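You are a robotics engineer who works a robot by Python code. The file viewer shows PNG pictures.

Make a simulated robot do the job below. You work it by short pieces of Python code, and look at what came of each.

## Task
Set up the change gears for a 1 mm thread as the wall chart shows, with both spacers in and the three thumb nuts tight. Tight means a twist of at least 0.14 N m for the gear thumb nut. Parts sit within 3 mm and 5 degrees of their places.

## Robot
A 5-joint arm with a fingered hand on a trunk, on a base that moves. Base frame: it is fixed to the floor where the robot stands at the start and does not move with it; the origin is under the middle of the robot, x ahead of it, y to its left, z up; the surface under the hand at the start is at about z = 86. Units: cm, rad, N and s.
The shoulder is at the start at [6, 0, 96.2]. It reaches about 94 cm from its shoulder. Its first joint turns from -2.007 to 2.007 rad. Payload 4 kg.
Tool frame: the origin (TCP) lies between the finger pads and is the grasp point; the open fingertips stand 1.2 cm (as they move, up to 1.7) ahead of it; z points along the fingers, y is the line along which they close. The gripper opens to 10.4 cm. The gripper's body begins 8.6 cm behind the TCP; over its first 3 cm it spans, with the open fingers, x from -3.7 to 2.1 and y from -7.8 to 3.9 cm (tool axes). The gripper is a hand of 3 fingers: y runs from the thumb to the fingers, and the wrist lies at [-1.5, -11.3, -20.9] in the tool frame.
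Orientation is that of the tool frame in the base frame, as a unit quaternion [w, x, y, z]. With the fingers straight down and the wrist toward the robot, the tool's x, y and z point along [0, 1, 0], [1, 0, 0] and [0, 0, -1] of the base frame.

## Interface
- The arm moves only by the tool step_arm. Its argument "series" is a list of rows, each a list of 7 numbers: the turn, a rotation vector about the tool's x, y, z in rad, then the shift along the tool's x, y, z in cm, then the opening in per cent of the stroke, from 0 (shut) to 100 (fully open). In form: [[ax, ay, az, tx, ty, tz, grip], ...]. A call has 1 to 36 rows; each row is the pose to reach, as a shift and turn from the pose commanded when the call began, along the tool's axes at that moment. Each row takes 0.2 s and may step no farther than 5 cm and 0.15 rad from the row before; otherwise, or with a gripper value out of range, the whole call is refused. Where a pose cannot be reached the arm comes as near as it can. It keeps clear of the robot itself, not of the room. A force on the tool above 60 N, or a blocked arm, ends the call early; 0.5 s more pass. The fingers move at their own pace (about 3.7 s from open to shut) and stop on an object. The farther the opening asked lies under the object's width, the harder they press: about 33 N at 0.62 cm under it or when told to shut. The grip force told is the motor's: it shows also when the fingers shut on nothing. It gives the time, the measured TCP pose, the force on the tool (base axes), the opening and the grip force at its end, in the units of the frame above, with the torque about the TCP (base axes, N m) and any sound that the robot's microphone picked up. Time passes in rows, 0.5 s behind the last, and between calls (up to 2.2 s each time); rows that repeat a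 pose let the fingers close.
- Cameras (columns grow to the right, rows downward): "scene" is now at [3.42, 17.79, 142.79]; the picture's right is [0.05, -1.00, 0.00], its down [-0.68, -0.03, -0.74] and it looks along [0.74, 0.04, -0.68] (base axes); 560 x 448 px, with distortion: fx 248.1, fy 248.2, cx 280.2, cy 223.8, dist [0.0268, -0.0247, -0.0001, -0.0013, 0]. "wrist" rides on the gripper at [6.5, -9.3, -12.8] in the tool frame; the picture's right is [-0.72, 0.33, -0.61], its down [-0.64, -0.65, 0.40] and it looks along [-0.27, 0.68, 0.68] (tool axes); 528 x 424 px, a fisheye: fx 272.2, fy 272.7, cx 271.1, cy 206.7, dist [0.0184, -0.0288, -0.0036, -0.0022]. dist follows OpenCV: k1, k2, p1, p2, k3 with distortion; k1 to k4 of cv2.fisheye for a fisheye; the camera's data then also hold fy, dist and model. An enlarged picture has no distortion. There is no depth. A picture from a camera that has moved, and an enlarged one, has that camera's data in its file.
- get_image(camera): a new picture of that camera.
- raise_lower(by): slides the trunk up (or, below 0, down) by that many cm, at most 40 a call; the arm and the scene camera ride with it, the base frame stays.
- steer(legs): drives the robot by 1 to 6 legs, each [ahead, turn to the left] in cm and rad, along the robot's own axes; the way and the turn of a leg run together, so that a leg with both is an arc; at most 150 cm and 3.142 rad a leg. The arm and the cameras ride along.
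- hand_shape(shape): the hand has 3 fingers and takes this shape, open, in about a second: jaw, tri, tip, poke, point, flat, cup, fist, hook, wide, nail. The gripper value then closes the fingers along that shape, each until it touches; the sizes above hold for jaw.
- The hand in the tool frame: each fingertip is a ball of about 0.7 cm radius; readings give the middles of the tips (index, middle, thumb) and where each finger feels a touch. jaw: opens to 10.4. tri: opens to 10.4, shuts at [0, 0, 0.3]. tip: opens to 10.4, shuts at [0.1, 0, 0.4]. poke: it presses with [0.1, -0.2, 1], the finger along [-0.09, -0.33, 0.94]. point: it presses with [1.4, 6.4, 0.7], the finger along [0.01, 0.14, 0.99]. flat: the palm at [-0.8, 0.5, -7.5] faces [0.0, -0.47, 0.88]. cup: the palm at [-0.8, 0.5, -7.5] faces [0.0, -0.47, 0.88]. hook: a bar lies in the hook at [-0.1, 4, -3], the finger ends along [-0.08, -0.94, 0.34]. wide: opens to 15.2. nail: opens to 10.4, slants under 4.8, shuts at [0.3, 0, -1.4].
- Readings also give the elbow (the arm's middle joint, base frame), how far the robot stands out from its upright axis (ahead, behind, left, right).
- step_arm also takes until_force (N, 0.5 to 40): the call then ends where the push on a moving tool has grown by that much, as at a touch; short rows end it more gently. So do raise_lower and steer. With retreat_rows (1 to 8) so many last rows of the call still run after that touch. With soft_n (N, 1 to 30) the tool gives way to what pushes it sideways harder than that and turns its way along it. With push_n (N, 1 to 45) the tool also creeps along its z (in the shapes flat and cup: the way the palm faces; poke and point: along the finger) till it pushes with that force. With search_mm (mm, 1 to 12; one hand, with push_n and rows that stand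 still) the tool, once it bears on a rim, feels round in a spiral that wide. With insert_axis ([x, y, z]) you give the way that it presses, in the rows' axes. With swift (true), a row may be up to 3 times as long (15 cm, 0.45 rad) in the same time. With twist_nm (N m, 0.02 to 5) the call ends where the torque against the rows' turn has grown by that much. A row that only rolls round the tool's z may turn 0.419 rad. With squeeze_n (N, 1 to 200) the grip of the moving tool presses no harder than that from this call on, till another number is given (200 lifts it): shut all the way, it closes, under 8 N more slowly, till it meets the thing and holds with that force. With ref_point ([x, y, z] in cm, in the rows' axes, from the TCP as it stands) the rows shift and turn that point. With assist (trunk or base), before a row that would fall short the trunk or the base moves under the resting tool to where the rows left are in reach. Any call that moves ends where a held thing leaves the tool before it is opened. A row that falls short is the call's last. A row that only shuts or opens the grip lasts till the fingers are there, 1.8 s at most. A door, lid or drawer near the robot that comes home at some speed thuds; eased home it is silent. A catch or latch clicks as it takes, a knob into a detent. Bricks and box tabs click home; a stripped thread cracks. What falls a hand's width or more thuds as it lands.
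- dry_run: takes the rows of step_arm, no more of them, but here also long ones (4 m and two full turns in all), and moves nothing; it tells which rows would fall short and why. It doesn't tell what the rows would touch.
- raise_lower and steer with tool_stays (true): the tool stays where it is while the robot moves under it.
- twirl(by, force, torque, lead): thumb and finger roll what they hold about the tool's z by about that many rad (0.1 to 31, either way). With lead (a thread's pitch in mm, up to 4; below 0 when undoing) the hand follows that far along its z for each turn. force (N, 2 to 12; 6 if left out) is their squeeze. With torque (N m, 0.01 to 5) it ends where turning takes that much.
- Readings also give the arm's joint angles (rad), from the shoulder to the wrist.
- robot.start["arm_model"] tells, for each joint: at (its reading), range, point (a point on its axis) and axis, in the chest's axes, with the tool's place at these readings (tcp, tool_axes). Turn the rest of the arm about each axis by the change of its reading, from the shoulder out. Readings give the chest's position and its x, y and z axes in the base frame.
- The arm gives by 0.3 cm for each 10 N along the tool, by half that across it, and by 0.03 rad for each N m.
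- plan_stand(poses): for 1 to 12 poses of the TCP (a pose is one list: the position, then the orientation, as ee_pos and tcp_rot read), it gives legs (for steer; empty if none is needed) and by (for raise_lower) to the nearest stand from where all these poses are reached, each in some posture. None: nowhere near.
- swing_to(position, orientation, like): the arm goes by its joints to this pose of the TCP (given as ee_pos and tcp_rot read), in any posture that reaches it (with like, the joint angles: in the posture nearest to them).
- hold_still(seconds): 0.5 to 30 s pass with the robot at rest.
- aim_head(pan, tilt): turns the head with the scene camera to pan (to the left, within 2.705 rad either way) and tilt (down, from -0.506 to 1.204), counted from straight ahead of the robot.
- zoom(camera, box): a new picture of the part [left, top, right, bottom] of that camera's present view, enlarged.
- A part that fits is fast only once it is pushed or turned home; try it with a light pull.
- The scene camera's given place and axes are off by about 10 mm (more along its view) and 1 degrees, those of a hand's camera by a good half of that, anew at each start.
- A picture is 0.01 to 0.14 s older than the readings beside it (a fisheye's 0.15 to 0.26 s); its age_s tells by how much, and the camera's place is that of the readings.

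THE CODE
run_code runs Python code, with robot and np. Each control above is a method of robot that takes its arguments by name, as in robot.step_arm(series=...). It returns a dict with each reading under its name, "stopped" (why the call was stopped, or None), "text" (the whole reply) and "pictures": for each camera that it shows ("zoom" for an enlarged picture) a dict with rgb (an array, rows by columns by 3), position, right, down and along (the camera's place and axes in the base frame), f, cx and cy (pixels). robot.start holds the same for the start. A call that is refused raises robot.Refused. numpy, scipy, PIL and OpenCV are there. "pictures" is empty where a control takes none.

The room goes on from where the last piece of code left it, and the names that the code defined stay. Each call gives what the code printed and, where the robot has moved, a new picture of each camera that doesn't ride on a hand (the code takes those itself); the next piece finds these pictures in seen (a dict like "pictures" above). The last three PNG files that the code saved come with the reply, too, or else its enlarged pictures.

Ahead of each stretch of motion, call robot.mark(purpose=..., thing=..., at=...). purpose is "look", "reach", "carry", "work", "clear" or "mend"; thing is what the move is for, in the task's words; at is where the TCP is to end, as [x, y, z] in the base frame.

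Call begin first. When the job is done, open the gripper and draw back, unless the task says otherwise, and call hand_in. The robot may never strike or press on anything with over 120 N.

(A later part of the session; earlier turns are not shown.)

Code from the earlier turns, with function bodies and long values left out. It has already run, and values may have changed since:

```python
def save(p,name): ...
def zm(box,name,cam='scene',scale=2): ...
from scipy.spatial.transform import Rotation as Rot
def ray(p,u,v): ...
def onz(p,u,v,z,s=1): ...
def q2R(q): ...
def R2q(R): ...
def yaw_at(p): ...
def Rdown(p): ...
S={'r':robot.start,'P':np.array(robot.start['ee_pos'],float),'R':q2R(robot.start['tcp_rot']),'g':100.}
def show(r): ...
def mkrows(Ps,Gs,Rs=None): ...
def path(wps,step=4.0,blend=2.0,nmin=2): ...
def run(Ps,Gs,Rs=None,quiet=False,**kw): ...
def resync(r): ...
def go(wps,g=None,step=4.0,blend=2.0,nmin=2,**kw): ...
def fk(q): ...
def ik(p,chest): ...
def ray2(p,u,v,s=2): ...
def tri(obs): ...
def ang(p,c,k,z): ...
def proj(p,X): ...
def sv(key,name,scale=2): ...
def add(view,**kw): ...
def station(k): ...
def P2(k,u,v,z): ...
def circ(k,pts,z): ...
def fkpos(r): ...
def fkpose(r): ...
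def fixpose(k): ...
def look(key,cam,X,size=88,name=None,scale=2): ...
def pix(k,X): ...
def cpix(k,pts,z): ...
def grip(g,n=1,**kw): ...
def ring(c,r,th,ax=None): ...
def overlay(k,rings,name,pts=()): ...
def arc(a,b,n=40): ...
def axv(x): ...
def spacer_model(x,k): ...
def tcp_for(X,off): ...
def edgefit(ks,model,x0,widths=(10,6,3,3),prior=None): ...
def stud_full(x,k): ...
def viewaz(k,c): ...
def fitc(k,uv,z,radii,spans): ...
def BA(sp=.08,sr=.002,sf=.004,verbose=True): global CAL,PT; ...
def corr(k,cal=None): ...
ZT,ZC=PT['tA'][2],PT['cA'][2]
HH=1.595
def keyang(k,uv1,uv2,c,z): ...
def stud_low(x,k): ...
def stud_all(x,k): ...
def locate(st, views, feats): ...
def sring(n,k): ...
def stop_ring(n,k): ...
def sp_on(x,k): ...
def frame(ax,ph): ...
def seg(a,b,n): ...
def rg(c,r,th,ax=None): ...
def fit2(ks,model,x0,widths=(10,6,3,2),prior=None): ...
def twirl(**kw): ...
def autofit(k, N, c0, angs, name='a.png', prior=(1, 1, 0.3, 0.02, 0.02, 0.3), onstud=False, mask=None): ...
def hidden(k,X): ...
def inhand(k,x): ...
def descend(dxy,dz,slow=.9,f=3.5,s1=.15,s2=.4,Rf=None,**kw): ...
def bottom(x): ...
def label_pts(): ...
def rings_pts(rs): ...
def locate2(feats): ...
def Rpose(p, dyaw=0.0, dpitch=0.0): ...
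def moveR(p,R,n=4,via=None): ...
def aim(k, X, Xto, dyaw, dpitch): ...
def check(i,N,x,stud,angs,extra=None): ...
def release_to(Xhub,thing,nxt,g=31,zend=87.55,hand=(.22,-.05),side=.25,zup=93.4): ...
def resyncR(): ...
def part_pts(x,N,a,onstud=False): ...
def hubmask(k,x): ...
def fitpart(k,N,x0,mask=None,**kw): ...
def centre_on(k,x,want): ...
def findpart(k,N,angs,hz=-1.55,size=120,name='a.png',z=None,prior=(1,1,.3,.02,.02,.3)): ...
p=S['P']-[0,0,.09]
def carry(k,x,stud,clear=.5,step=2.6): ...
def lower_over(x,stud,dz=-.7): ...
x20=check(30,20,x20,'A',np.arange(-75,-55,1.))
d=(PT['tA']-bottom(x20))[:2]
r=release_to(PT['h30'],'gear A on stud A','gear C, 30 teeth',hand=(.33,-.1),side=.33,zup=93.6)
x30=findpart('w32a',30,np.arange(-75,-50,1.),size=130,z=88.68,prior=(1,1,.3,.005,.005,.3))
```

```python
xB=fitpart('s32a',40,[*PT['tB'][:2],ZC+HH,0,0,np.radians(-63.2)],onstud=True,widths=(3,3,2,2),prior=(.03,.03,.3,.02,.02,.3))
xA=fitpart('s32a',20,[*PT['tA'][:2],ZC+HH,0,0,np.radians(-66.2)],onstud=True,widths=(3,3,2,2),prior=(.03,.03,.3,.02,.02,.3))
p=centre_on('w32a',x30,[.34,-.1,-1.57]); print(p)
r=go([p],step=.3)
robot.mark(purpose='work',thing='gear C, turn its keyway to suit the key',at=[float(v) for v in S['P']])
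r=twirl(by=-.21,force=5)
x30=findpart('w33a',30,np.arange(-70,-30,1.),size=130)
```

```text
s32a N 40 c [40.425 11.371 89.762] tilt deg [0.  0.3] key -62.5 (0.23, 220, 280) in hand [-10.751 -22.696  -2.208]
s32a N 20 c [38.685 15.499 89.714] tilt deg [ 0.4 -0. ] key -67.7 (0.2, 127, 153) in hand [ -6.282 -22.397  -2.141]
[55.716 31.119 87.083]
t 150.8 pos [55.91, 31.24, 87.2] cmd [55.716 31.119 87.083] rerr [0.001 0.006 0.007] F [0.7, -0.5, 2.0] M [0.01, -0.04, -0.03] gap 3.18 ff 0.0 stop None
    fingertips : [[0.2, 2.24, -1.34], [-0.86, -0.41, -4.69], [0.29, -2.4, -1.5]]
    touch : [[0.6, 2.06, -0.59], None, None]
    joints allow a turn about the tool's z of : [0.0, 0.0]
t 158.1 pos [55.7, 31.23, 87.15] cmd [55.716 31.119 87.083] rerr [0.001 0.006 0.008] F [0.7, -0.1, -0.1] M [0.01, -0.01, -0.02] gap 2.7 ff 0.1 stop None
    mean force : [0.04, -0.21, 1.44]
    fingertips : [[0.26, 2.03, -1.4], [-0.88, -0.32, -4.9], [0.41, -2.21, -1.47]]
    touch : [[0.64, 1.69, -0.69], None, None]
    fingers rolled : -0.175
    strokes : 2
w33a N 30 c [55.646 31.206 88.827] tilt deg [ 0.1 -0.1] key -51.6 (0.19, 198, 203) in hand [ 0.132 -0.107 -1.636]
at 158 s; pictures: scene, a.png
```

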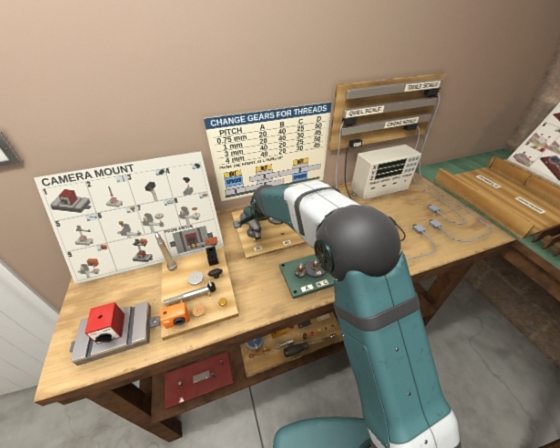

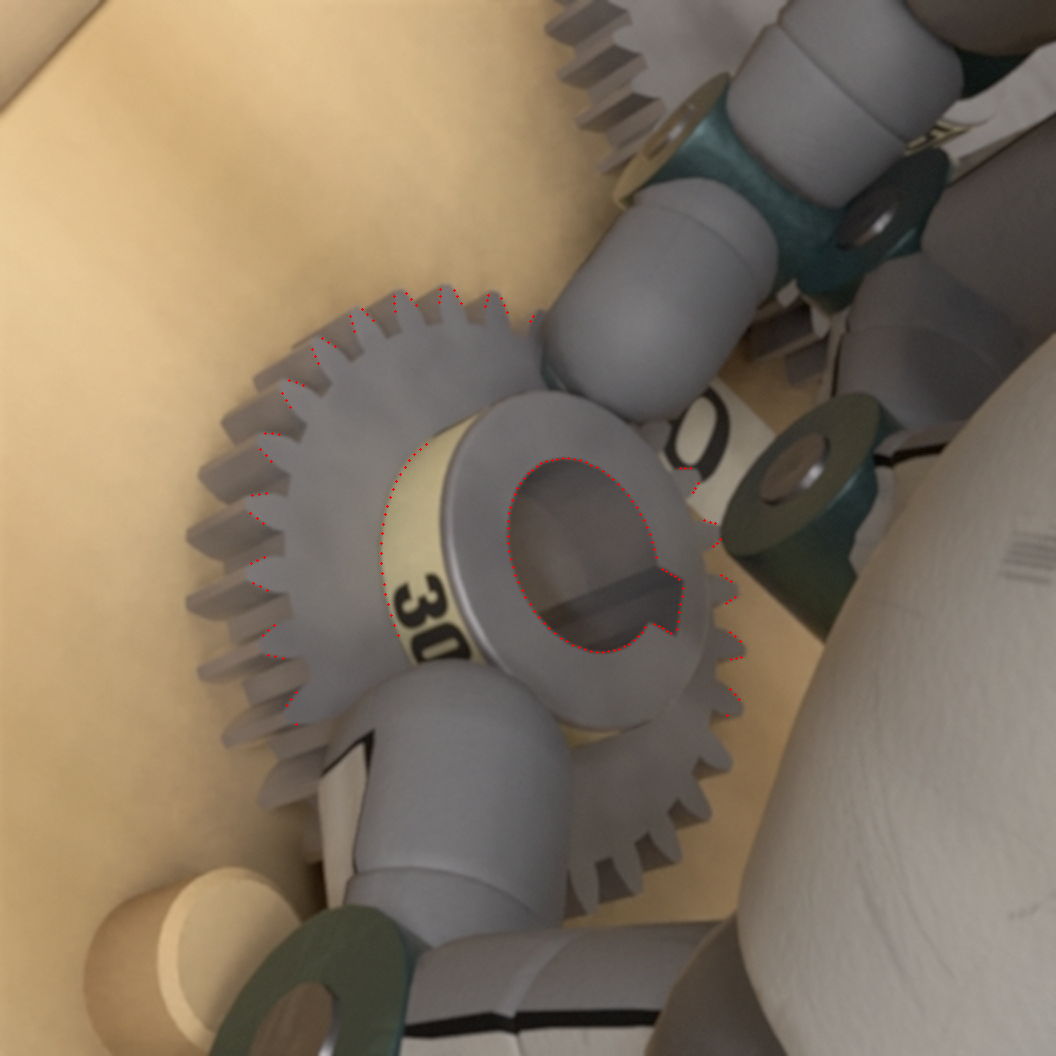

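```python
robot.mark(purpose='carry',thing='gear C, 30 teeth, onto the middle stud',at=[40.5,11.1,89.8])
p0=S['P'].copy(); h=inhand('w33a',x30); R=Rpose(p0,-1.,0); p=p0+S['R']@h-R@np.array([.34,-.1,-1.66]); R=Rpose(p,-1.,0)
r=run([p0+[0,0,.15],p+[0,0,.17],p,p,p,p],[29,29,29,0,0,0],[S['R'],R,R,R,R,R],squeeze_n=9)
r=moveR(S['P']+[0,0,.8],R,3)
x30=findpart('w34a',30,np.arange(-65,-40,1.),size=130,prior=(1,1,.3,.1,.1,.3),name='b.png')
def carry(k,x,stud,clear=.5,step=2.6,dyaw=0.,dpitch=0.):
    offb=inhand(k,bottom(x)); X=np.r_[PT['t'+stud][:2],ZT+clear]; tg=tcp_for(X,offb); R1=Rpose(tg,dyaw,dpitch); tg=X-R1@offb; R1=Rpose(tg,dyaw,dpitch)
    p=S['P'].copy(); S['hand']=inhand(k,x)
    Ps=path([p+[0,0,2.4],np.r_[p[:2]*.45+tg[:2]*.55,tg[2]+.9],tg+[0,0,.75],tg],step,[1.2,3,.7])
    a=Rot.from_matrix(Rdown(p).T@S['R']).as_rotvec(); b=Rot.from_matrix(Rdown(tg).T@R1).as_rotvec()
    Rs=[Rdown(q)@Rot.from_rotvec(a+(b-a)*(i+1)/len(Ps)).as_matrix() for i,q in enumerate(Ps)]
    return run(Ps,[0]*len(Ps),Rs)
if r['stopped'] is None and r['finger_gap']>1.85:
    r=carry('w34a',x30,'B',dyaw=1.)
    x30=check(35,30,x30,'B',np.arange(-75,-50,1.))
```

```text
t 160.5 pos [55.92, 30.99, 87.14] cmd [55.79  30.946 87.055] rerr [-0.003  0.014  0.019] F [-0.5, -0.3, 0.9] M [-0.01, -0.02, 0.02] gap 1.95 ff 9.0 stop None
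    mean force : [-0.42, -0.1, 0.54]
    fingertips : [[0.3, 1.68, -1.38], [-0.9, -0.38, -5.63], [0.37, -1.81, -1.48]]
    touch : [[0.2, 1.12, -1.21], None, [0.12, -1.31, -1.4]]
    joints allow a turn about the tool's z of : [0.0, 0.0]
t 161.6 pos [55.91, 30.9, 87.75] cmd [55.79  30.946 87.855] rerr [-0.003  0.014  0.018] F [-0.1, -0.5, -1.0] M [0.0, -0.02, 0.01] gap 1.93 ff 9.2 stop None
    fingertips : [[0.3, 1.68, -1.38], [-0.85, -0.35, -5.89], [0.37, -1.81, -1.48]]
    touch : [[0.28, 1.26, -1.17], None, [0.25, -1.31, -1.27]]
    joints allow a turn about the tool's z of : [0.0, 0.0]
w34a N 30 c [55.57  31.284 89.415] tilt deg [0.  0.6] key -52.8 (0.19, 192, 196) in hand [ 0.395 -0.141 -1.599]
t 165.5 pos [40.66, 11.12, 92.8] cmd [40.65  11.066 92.839] rerr [-0.002 -0.012 -0.014] F [-0.8, 0.9, -1.9] M [0.02, -0.02, 0.01] gap 1.93 ff 9.3 stop None
    fingertips : [[0.3, 1.68, -1.38], [-0.85, -0.35, -5.89], [0.37, -1.81, -1.48]]
    touch : [[0.15, 1.21, -1.18], None, [0.22, -1.34, -1.31]]
    joints allow a turn about the tool's z of : [0.0, 0.0]
station w35 [ 0.015 -0.042 -0.078 -0.    -0.    -0.   ] (0.19, 113, 120)
w35a N 30 c [40.452 11.462 94.292] tilt deg [0.  1.8] key -65.0 (0.19, 187, 192) in hand [ 0.406 -0.156 -1.624]
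bottom rel [0.034 0.034 0.359] over collar 4.561242485981396
at 165 s; pictures: scene, b.png, a.png
```

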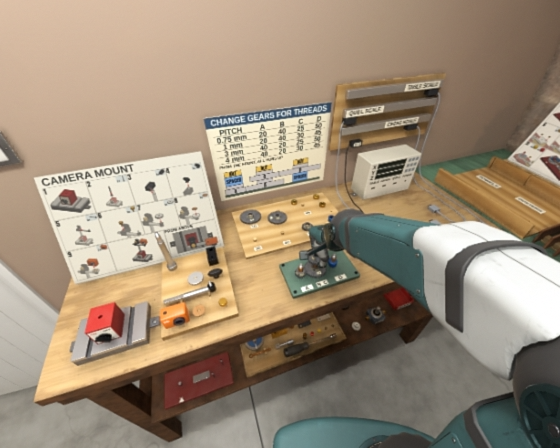

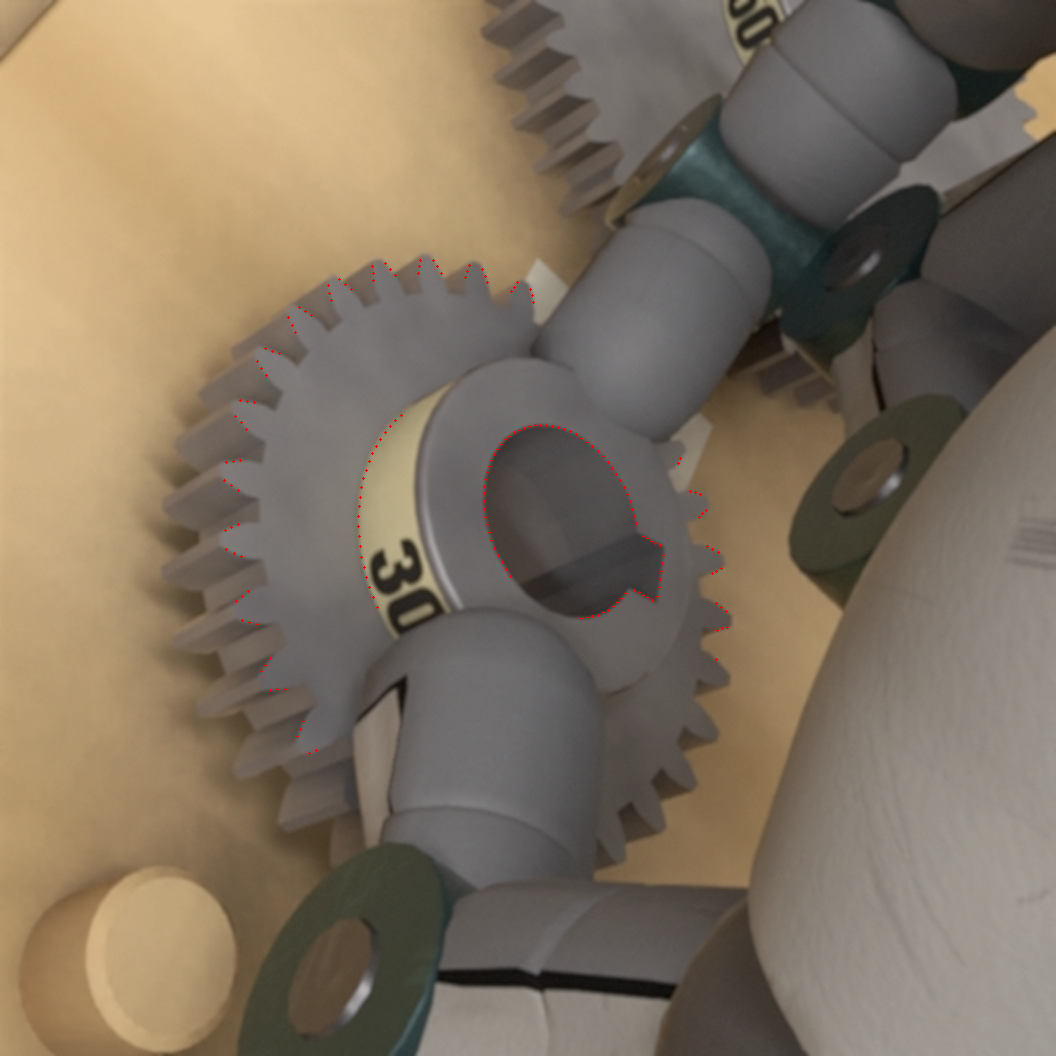

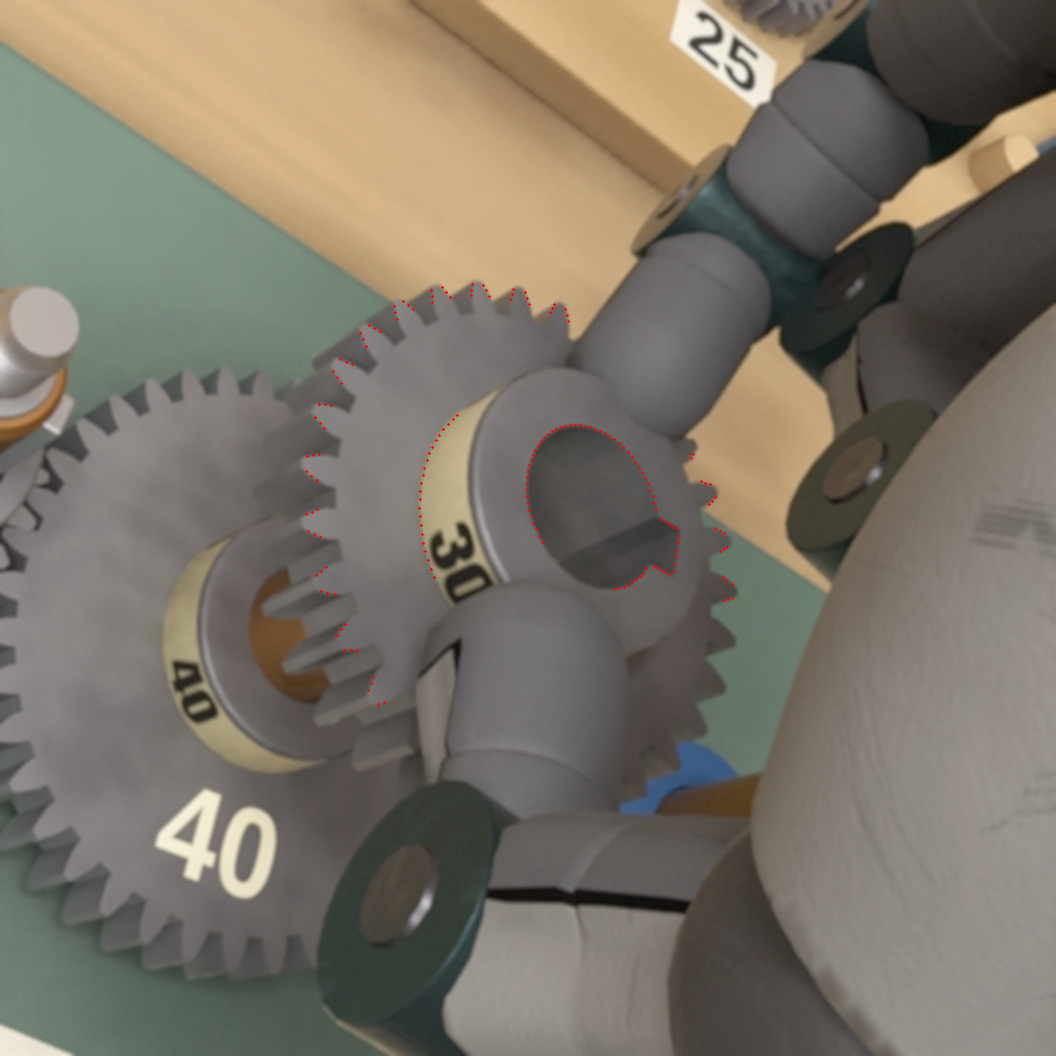

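```python
p,R=aim('w35a',bottom(x30),[*PT['tB'][:2],ZT-.7],2.1,0.); r=moveR(p,R,4)
x30=check(36,30,x30,'B',np.arange(-70,-58,1.))
d=(PT['tB']-bottom(x30))[:2]
if np.linalg.norm(d)<.2:
    r=descend(d*.8-[0,.015],bottom(x30)[2]-ZC-HH+.1,f=3,s2=.3)
    look('w37a','wrist',S['P']+[0,0,1.],150,'b.png')
```

```text
t 166.4 pos [40.62, 11.07, 91.78] cmd [40.623 11.037 91.785] rerr [ 0.002 -0.023 -0.036] F [-0.9, 0.5, -0.9] M [0.0, -0.04, -0.05] gap 1.93 ff 9.0 stop None
    fingertips : [[0.3, 1.68, -1.38], [-0.85, -0.35, -5.89], [0.37, -1.81, -1.48]]
    touch : [[0.21, 1.18, -1.18], None, [0.14, -1.29, -1.26]]
    joints allow a turn about the tool's z of : [0.0, 0.0]
station w36 [-0.011 -0.063 -0.017 -0.     0.    -0.   ] (0.18, 107, 120)
w36a N 30 c [40.436 11.427 93.399] tilt deg [-0.1  2.5] key -64.1 (0.2, 182, 191) in hand [ 0.4   -0.148 -1.612]
bottom rel [ 0.02  -0.02  -0.534] over collar 3.6685014735191146
t 168.8 pos [40.49, 11.1, 90.41] cmd [40.606 11.038 90.346] rerr [ 0.004 -0.021 -0.033] F [0.1, -1.0, -0.2] M [-0.03, -0.03, -0.03] gap 1.85 ff 8.6 stop stopped in row 10: the force on the tool changed by as much as was asked; the commanded pose now lies on the row's line, as far along as the tool got
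    fingertips : [[0.23, 1.75, -1.29], [-0.85, -0.35, -5.89], [0.11, -1.84, -1.47]]
    touch : [[0.22, 1.17, -1.19], None, [0.07, -1.2, -1.33]]
    joints allow a turn about the tool's z of : [0.0, 0.0]
    stopped in row 10 : the force on the tool changed by as much as was asked; the commanded pose now lies on the row's line, as far along as the tool got
fk [40.632 11.188 90.363] went 1.4382479243474222
at 169 s; pictures: scene, a.png, b.png
```

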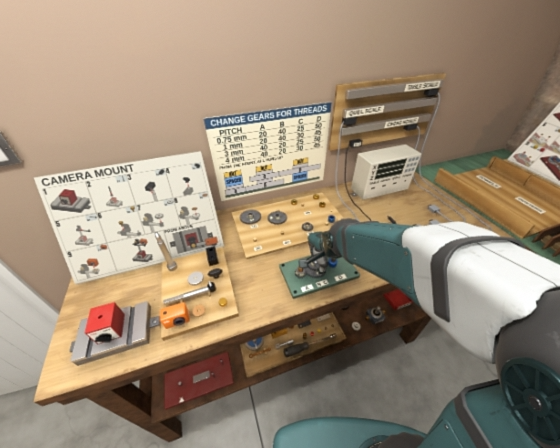

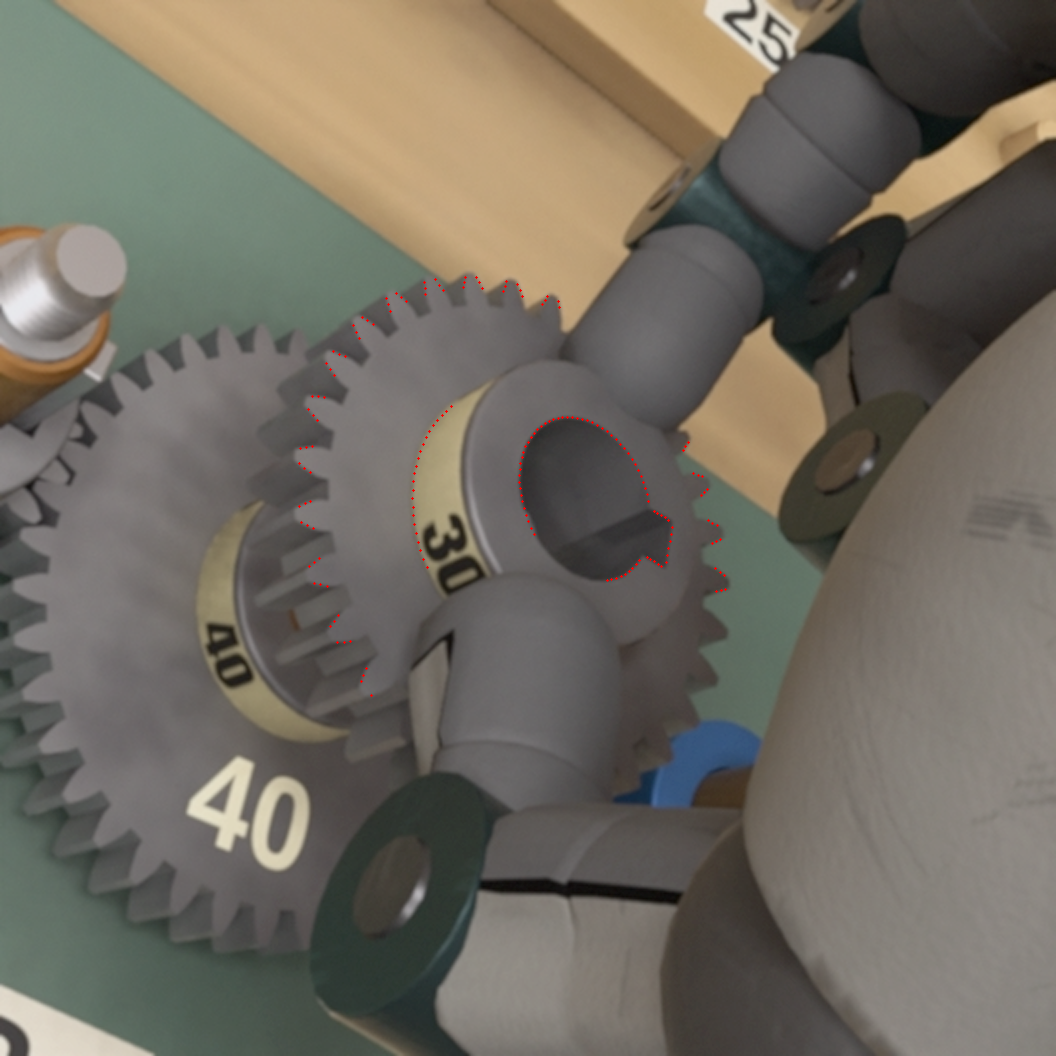

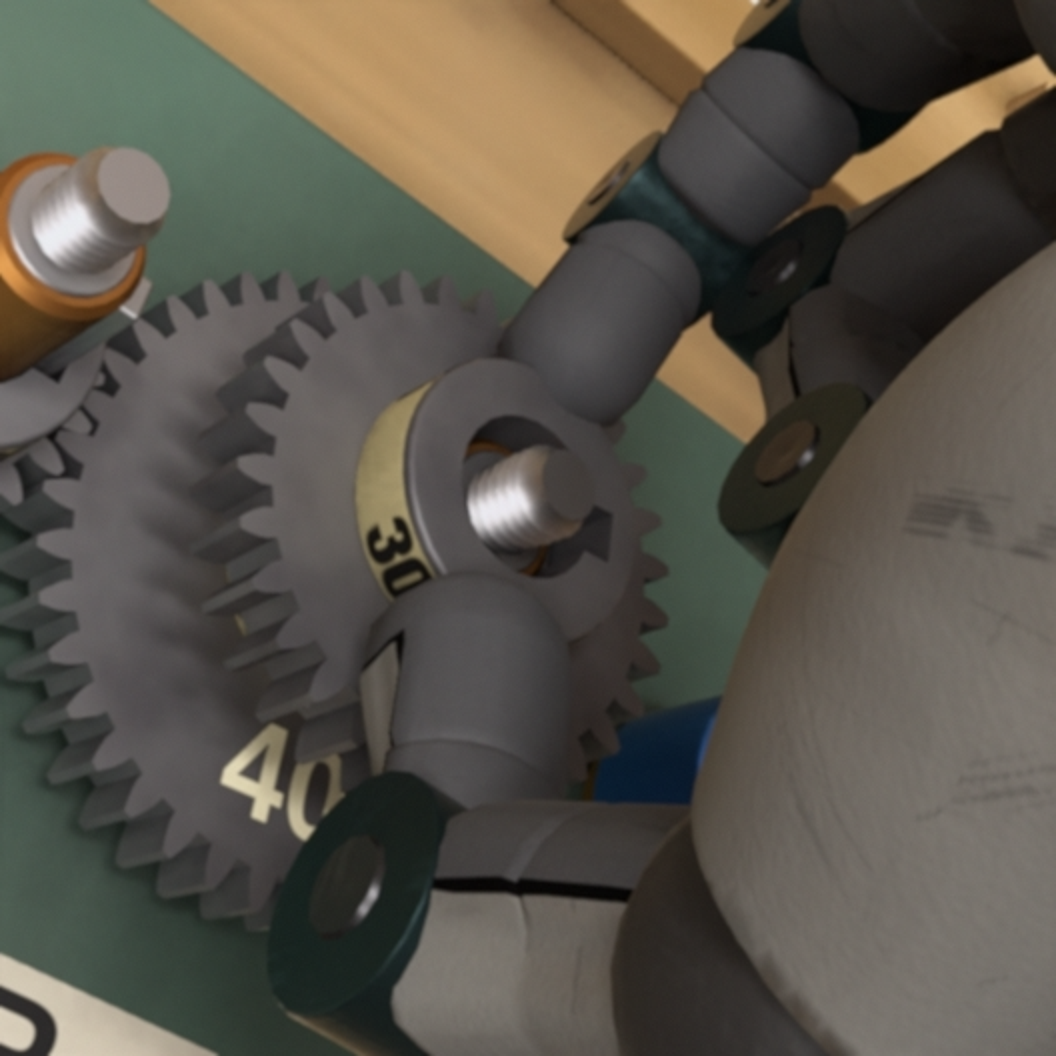

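```python
r=descend([0,-.02],.7,slow=.7,f=3.5,s1=.14)
look('w38a','wrist',S['P']+[0,0,1.],150); look('w38c','wrist',PT['cB']+[-2,0,0],150); locate2({'w38c':label_pts()})
xC=fitpart('w38a',30,[*PT['tB'][:2],ZC+2*HH,0,0,np.radians(-64)],onstud=True,widths=(6,4,3,2,2),prior=(.03,.03,.3,.03,.03,.3),name='a.png'); print('over seat',xC[2]-ZC-2*HH)
look('s38a','scene',[64,15,88],93,'b.png')
```

```text
t 170.5 pos [40.64, 11.09, 89.76] cmd [40.606 11.018 89.75 ] rerr [ 0.001 -0.021 -0.031] F [-1.1, -0.6, 0.9] M [0.02, -0.02, 0.01] gap 1.84 ff 9.0 stop stopped in row 5: the force on the tool changed by as much as was asked; the commanded pose now lies on the row's line, as far along as the tool got
    fingertips : [[0.23, 1.75, -1.29], [-0.85, -0.35, -5.89], [0.11, -1.84, -1.47]]
    touch : [[0.18, 1.16, -1.11], None, [0.09, -1.27, -1.37]]
    joints allow a turn about the tool's z of : [0.0, 0.0]
    stopped in row 5 : the force on the tool changed by as much as was asked; the commanded pose now lies on the row's line, as far along as the tool got
fk [40.657 11.104 89.821] went 0.5960638817552706
station w38 [ 0.026 -0.047 -0.083 -0.    -0.    -0.   ] (0.02, 83, 120)
w38a N 30 c [40.422 11.376 91.322] tilt deg [0.2 0.2] key -62.5 (0.19, 120, 132) in hand [ 0.341 -0.176 -1.591]
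over seat -0.005201654228275121
at 171 s; pictures: scene, a.png, b.png
```

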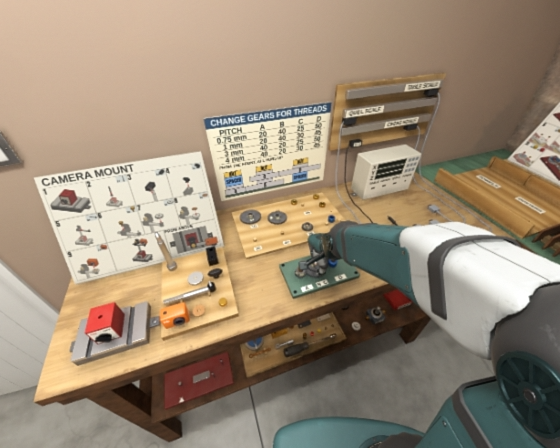

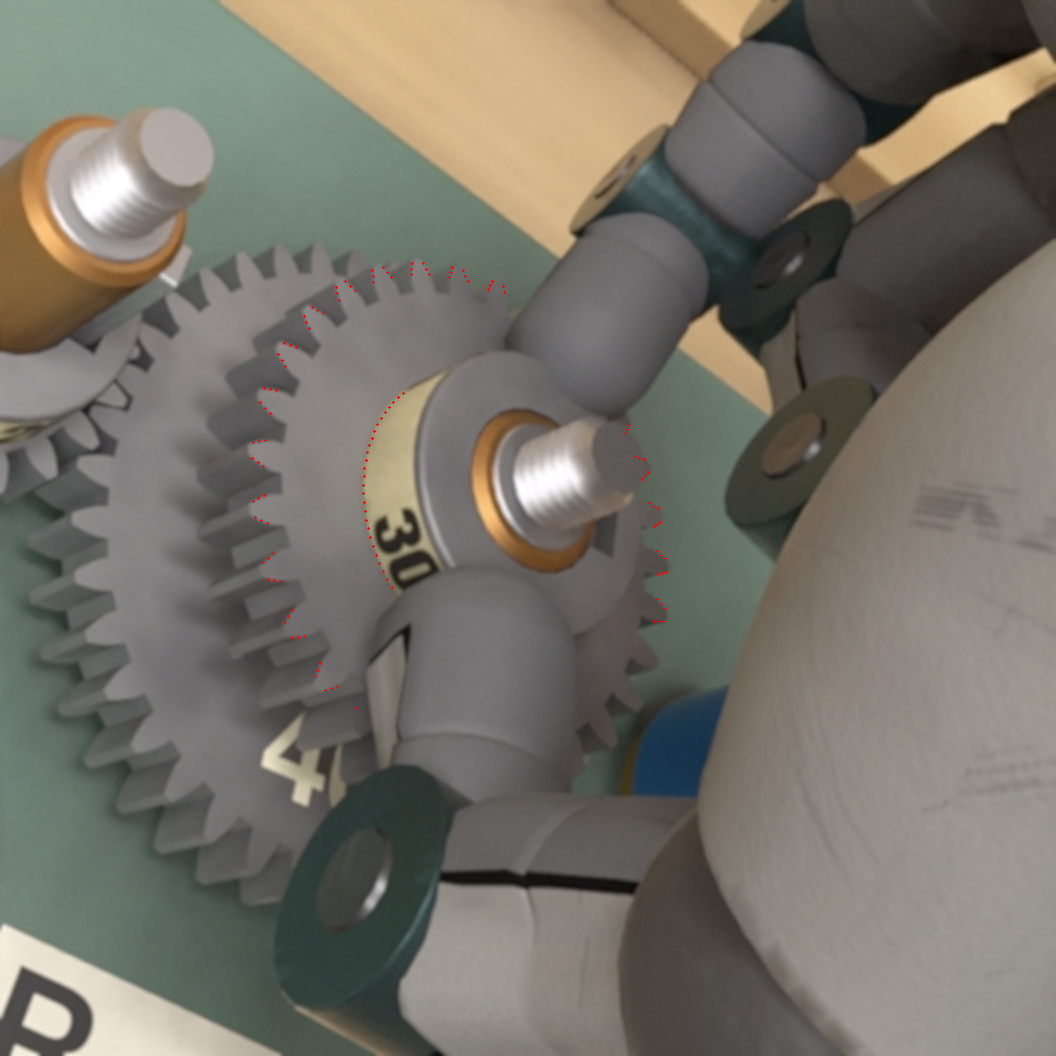

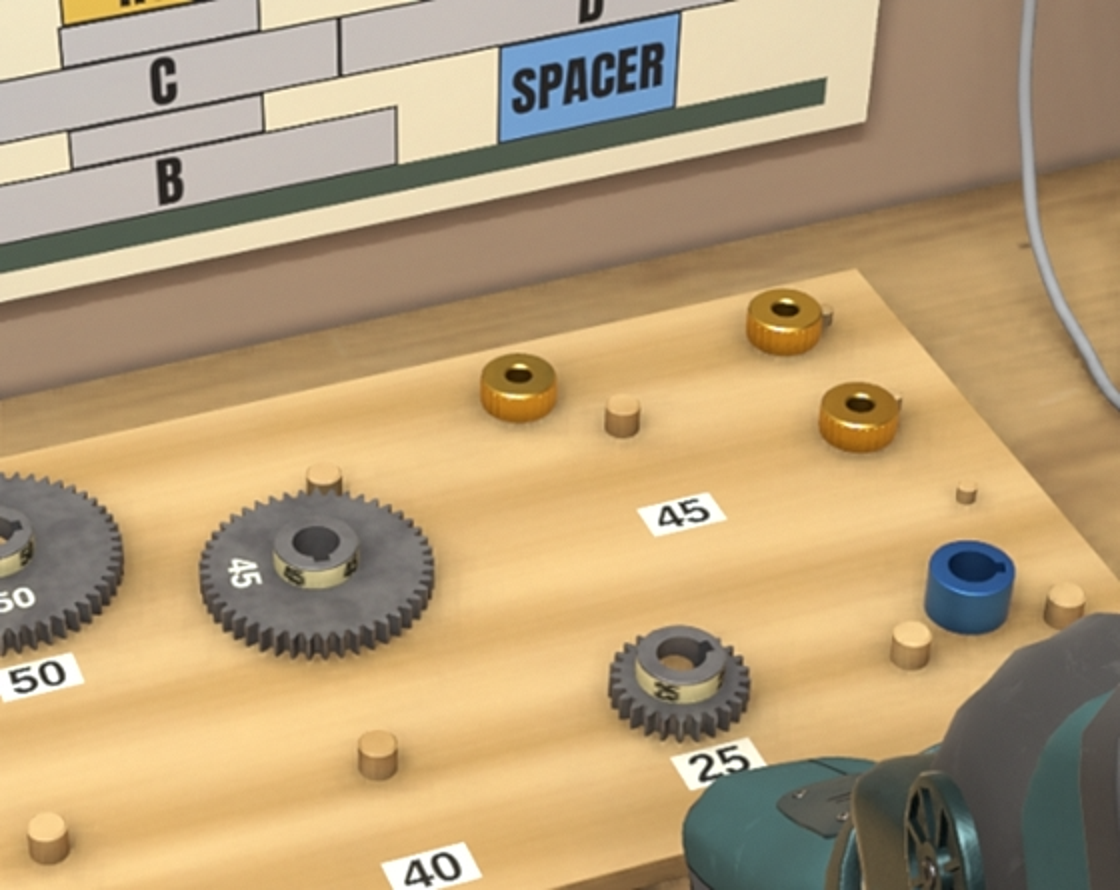

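```python
print('peg',P2('s38a',324,474,88.08))
r=release_to(PT['h45'],'gear C on the middle stud','gear D, 45 teeth',hand=(.33,0.),side=0.,zup=93.6)
x45=findpart('w39a',45,np.arange(-170,-157,1.),size=160,z=88.68,prior=(1,1,.3,.005,.005,.3))
look('s39a','scene',(PT['tB']+PT['tD'])/2-[0,0,2],60,'b.png')
```

```text
peg [67.467 23.861 88.08 ]
t 171.8 pos [40.63, 11.09, 89.76] cmd [40.606 11.018 89.75 ] rerr [ 0.001 -0.021 -0.031] F [-1.3, -1.5, 0.5] M [-0.01, 0.0, -0.03] gap 2.81 ff 0.0 stop None
    mean force : [-0.37, -0.33, 0.57]
    fingertips : [[0.07, 2.05, -1.33], [-0.85, -0.35, -5.89], [0.1, -2.33, -1.52]]
    touch : [[0.57, 1.68, -0.54], None, None]
    joints allow a turn about the tool's z of : [0.0, 0.0]
t 175.4 pos [63.68, 23.59, 87.59] cmd [63.628 23.494 87.55 ] rerr [0.004 0.002 0.006] F [-0.1, 0.3, 1.1] M [-0.01, 0.0, 0.01] gap 3.19 ff 0.0 stop None
    fingertips : [[0.26, 2.42, -1.29], [-0.88, -0.41, -4.76], [0.28, -2.33, -1.5]]
    joints allow a turn about the tool's z of : [0.0, 0.0]
w39a N 45 c [63.605 23.826 88.665] tilt deg [ 0.1 -0.1] key -163.8 (0.19, 260, 282) in hand [ 0.38   0.016 -1.083]
at 175 s; pictures: scene, a.png, b.png
```

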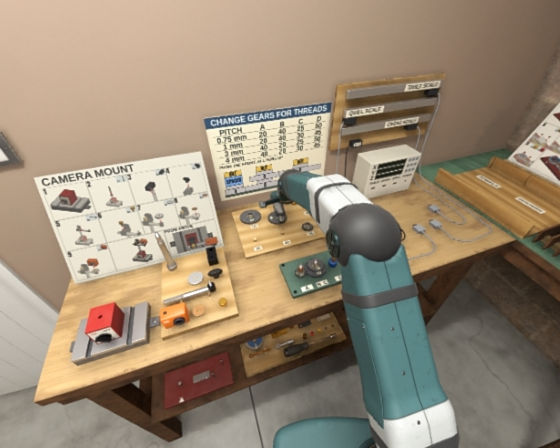

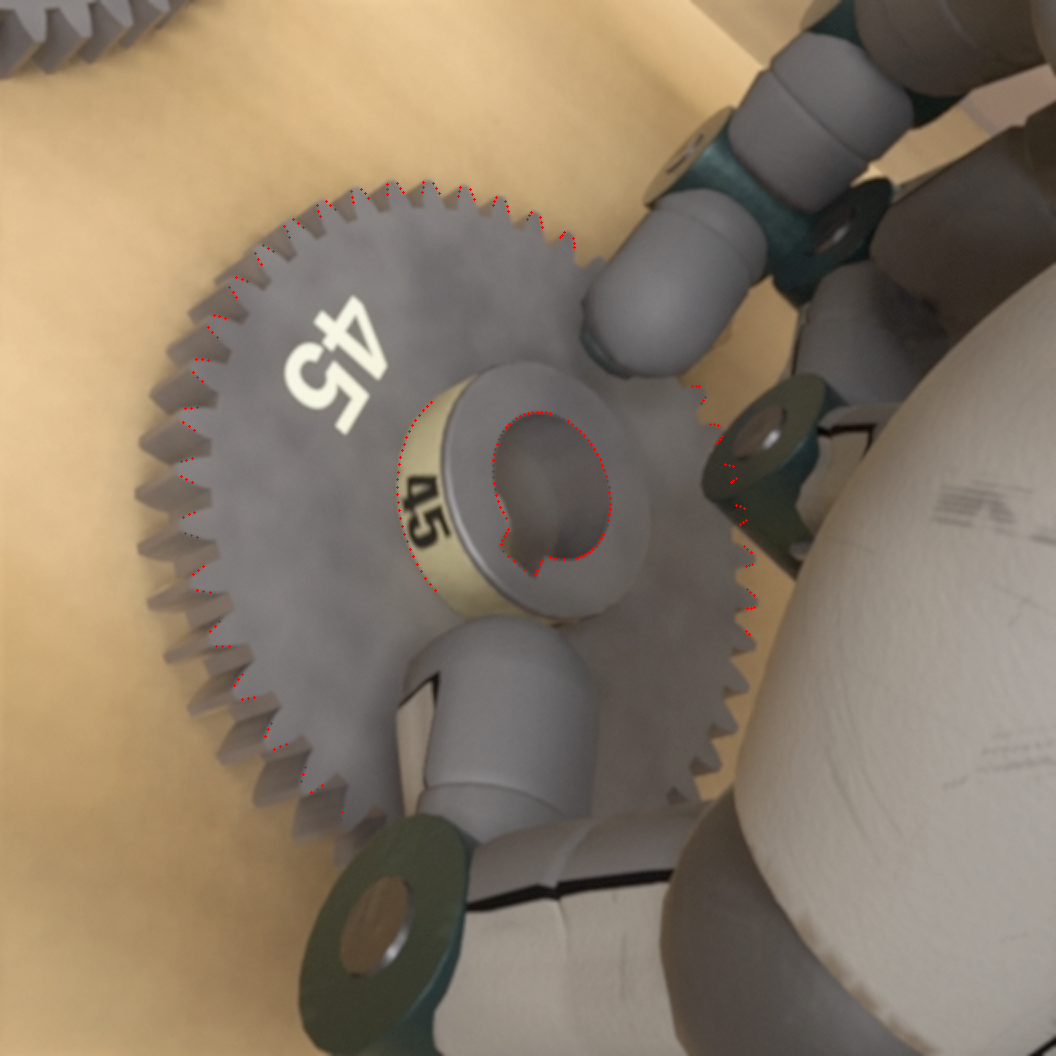

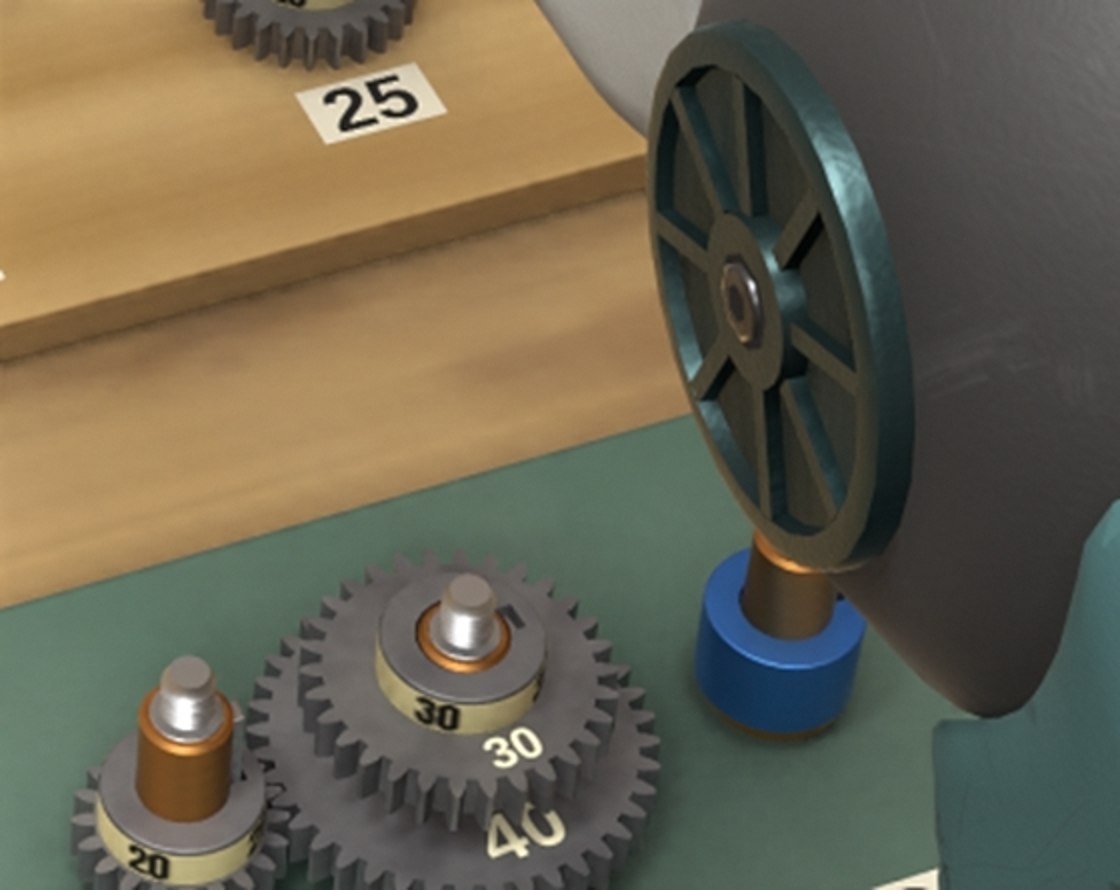

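```python
xC=fitpart('s39a',30,[*PT['tB'][:2],ZC+2*HH,0,0,np.radians(-62.5)],onstud=True,widths=(3,3,2,2),prior=(.03,.03,.3,.02,.02,.3))
p=centre_on('w39a',x45,[.38,-.1,-1.54]); print(p)
robot.mark(purpose='work',thing='gear D, turn its keyway to suit the key',at=[float(p[0]-1.1),float(p[1]),float(p[2])])
r=run([(S['P']+p)/2,p,p,p],[31,31,0,0],squeeze_n=6)
r=go([p+[-1.1,0,.02]],step=.5)
r=twirl(by=-.75,force=5)
x45=findpart('w40a',45,np.arange(-165,-80,1.),size=160)
```

```text
s39a N 30 c [40.427 11.402 91.275] tilt deg [0.2 0.1] key -63.1 (0.19, 207, 220) in hand [ -4.227 -25.878  -3.661]
[63.738 23.53  87.093]
t 177.4 pos [63.67, 23.58, 87.26] cmd [63.738 23.53  87.093] rerr [0.002 0.003 0.006] F [-1.2, -0.6, 2.1] M [-0.01, 0.06, 0.03] gap 1.94 ff 6.0 stop None
    mean force : [-0.51, -0.51, 0.42]
    fingertips : [[0.3, 1.61, -1.34], [-0.9, -0.38, -5.48], [0.25, -1.78, -1.51]]
    touch : [[0.31, 1.15, -1.2], None, [0.07, -1.25, -1.01]]
    joints allow a turn about the tool's z of : [0.0, 0.0]
t 178.7 pos [62.7, 23.47, 87.12] cmd [62.638 23.53  87.113] rerr [0.003 0.008 0.009] F [1.7, 0.0, 2.3] M [0.01, 0.05, -0.03] gap 2.02 ff 5.8 stop None
    fingertips : [[0.28, 1.76, -1.37], [-0.83, -0.3, -5.7], [0.14, -1.82, -1.64]]
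    touch : [[0.38, 1.17, -1.41], None, [0.19, -1.25, -1.32]]
    joints allow a turn about the tool's z of : [0.0, 0.0]
t 187.5 pos [62.65, 23.48, 87.1] cmd [62.638 23.53  87.113] rerr [0.003 0.008 0.01 ] F [-0.4, 0.1, 1.1] M [0.02, -0.02, -0.01] gap 2.74 ff 0.0 stop None
    fingertips : [[0.21, 2.08, -1.41], [-0.88, -0.3, -4.96], [0.19, -2.03, -1.5]]
    touch : [[0.62, 1.74, -0.54], None, None]
    fingers rolled : -0.716
    strokes : 4
w40a N 45 c [62.518 23.692 88.755] tilt deg [0.  0.1] key -117.1 (0.19, 244, 267) in hand [ 0.246 -0.101 -1.594]
at 188 s; pictures: scene, a.png
```

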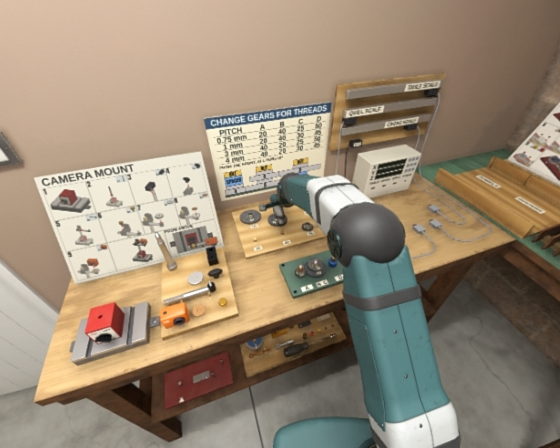

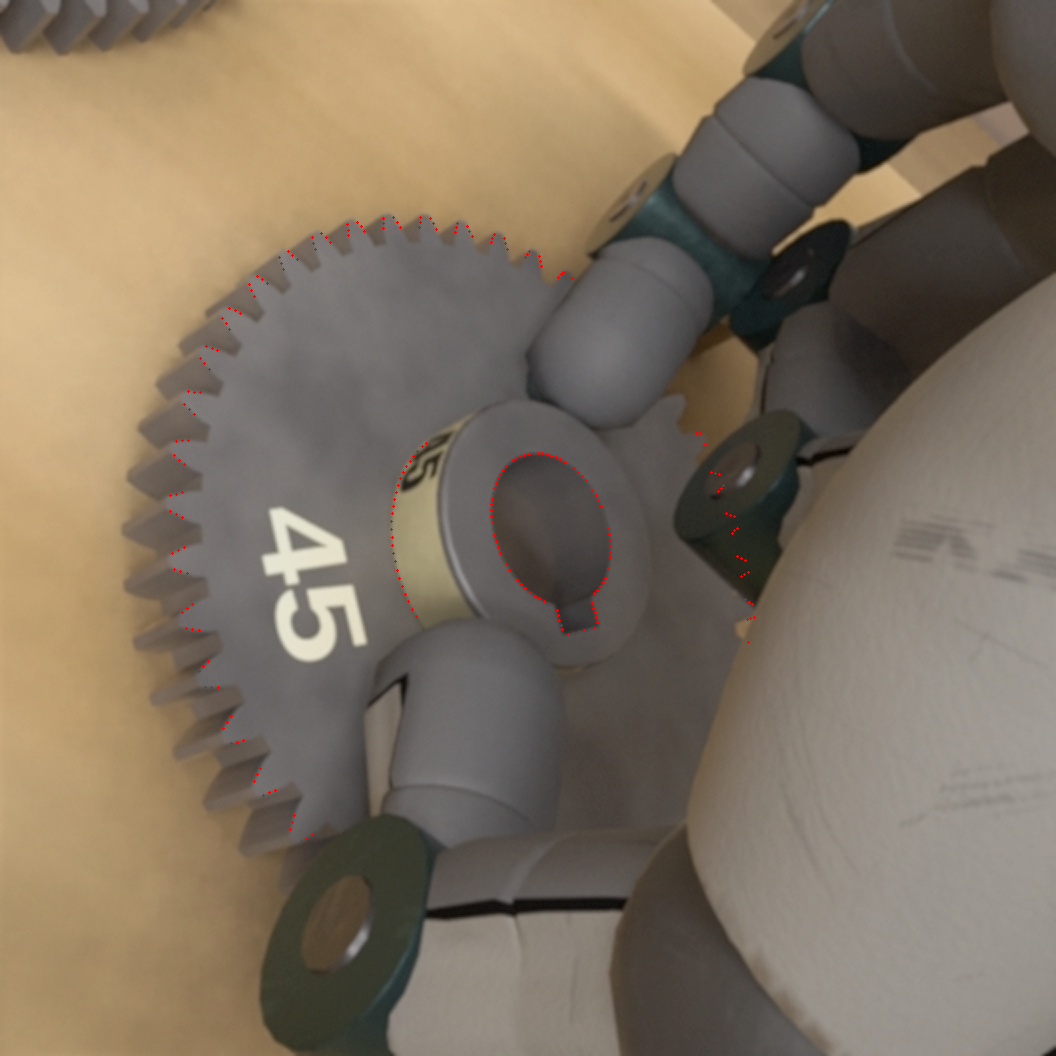

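```python
p=centre_on('w40a',x45,[.37,-.1,-1.54]); r=go([p],step=.5)
r=twirl(by=-.72,force=5)
x45=findpart('w41a',45,np.arange(-115,-40,1.),size=160)
```

```text
t 188.4 pos [62.65, 23.44, 87.18] cmd [62.677 23.413 87.168] rerr [0.003 0.005 0.007] F [-1.2, -0.7, -0.3] M [0.02, 0.01, 0.0] gap 2.13 ff 6.0 stop None
    fingertips : [[0.25, 1.62, -1.42], [-0.91, -0.42, -5.07], [0.22, -1.87, -1.64]]
    touch : [[0.31, 1.22, -1.36], None, [0.22, -1.34, -1.28]]
    joints allow a turn about the tool's z of : [0.0, 0.0]
t 197.3 pos [62.66, 23.43, 87.21] cmd [62.677 23.413 87.168] rerr [0.002 0.006 0.007] F [-0.1, 0.7, 0.2] M [0.0, 0.0, 0.02] gap 2.83 ff 0.1 stop it turns too hard, or the strokes slip, at about 0.06 N m
    fingertips : [[0.3, 2.14, -1.3], [-0.89, -0.29, -4.32], [0.18, -2.04, -1.48]]
    fingers rolled : -0.681
    strokes : 4
w41a N 45 c [62.663 23.025 88.755] tilt deg [-0. -0.] key -76.1 (0.19, 221, 245) in hand [-0.362 -0.141 -1.553]
at 197 s; pictures: scene, a.png
```

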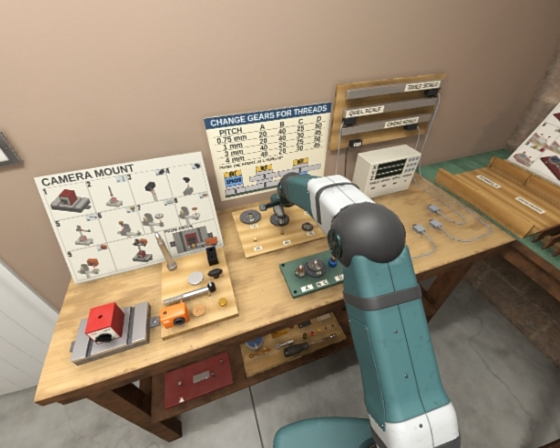

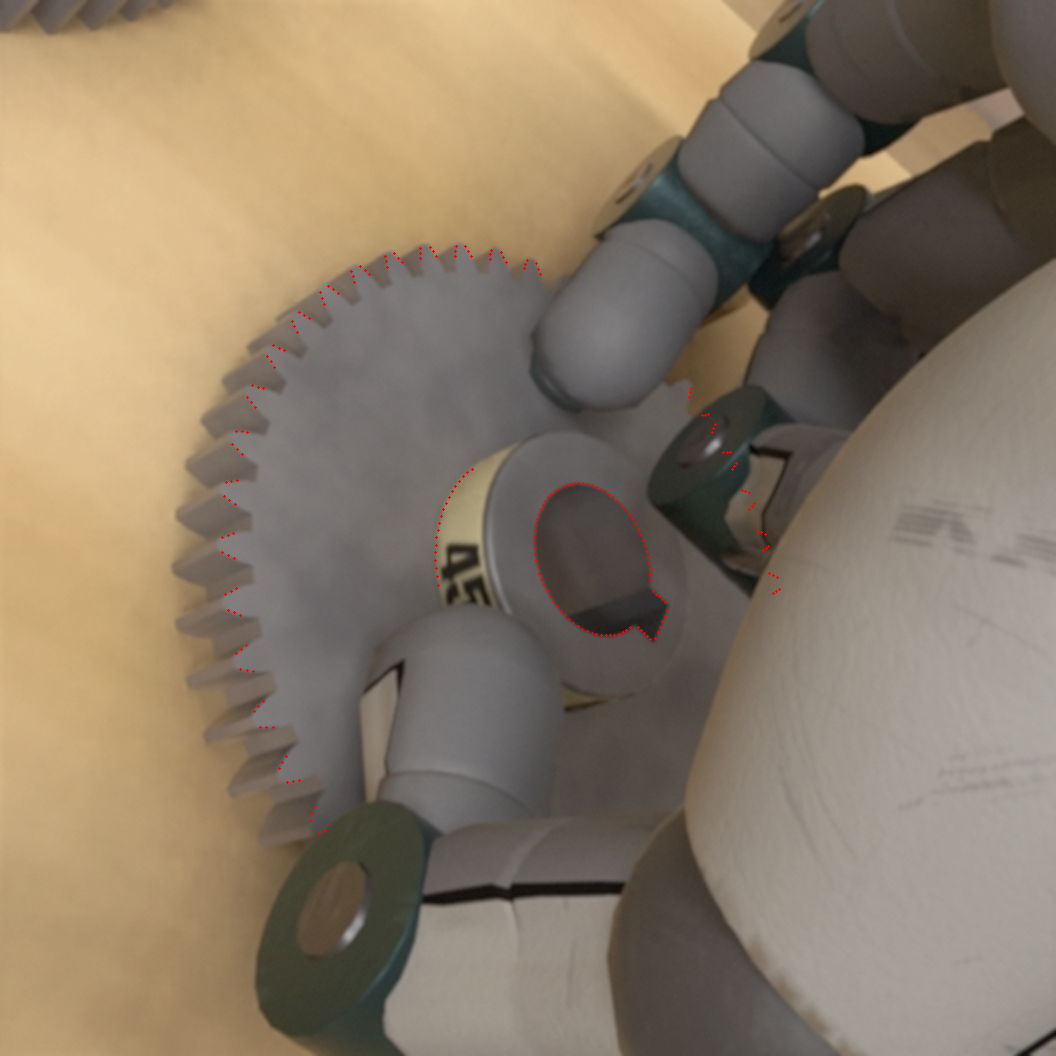

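```python
_tw=twirl
def twirl(**kw):
    r=_tw(**kw); S['g']=28.; return r
p=centre_on('w41a',x45,[.40,-.1,-1.55]); r=go([p],g=29,step=.6)
r=twirl(by=-.44,force=5)
x45=findpart('w42a',45,np.arange(-80,-30,1.),size=160); print(np.degrees(yaw_at(S['P'])),np.degrees(yaw_at(tcp_for(PT['tD'],np.array([.35,-.14,0])))))
```

```text
t 198.2 pos [62.96, 22.66, 87.22] cmd [62.882 22.678 87.17 ] rerr [0.003 0.008 0.005] F [-0.1, -0.3, 0.6] M [0.0, -0.01, 0.03] gap 2.94 ff 0.0 stop None
    fingertips : [[0.2, 2.11, -1.42], [-0.81, -0.42, -4.73], [0.22, -2.26, -1.55]]
    joints allow a turn about the tool's z of : [0.0, 0.0]
t 207.1 pos [62.91, 22.64, 87.09] cmd [62.882 22.678 87.17 ] rerr [0.004 0.005 0.005] F [-0.6, -0.5, -0.5] M [-0.02, -0.03, 0.02] gap 2.76 ff 0.0 stop None
    mean force : [-0.05, -0.26, 0.14]
    fingertips : [[0.3, 2.25, -1.33], [-0.8, -0.28, -4.91], [0.21, -2.23, -1.51]]
    fingers rolled : -0.401
    strokes : 3
w42a N 45 c [62.723 22.946 88.706] tilt deg [ 0.1 -0. ] key -52.7 (0.2, 255, 275) in hand [ 0.304 -0.102 -1.569]
17.992743275514282 5.525915331366217
at 207 s; pictures: scene, a.png
```

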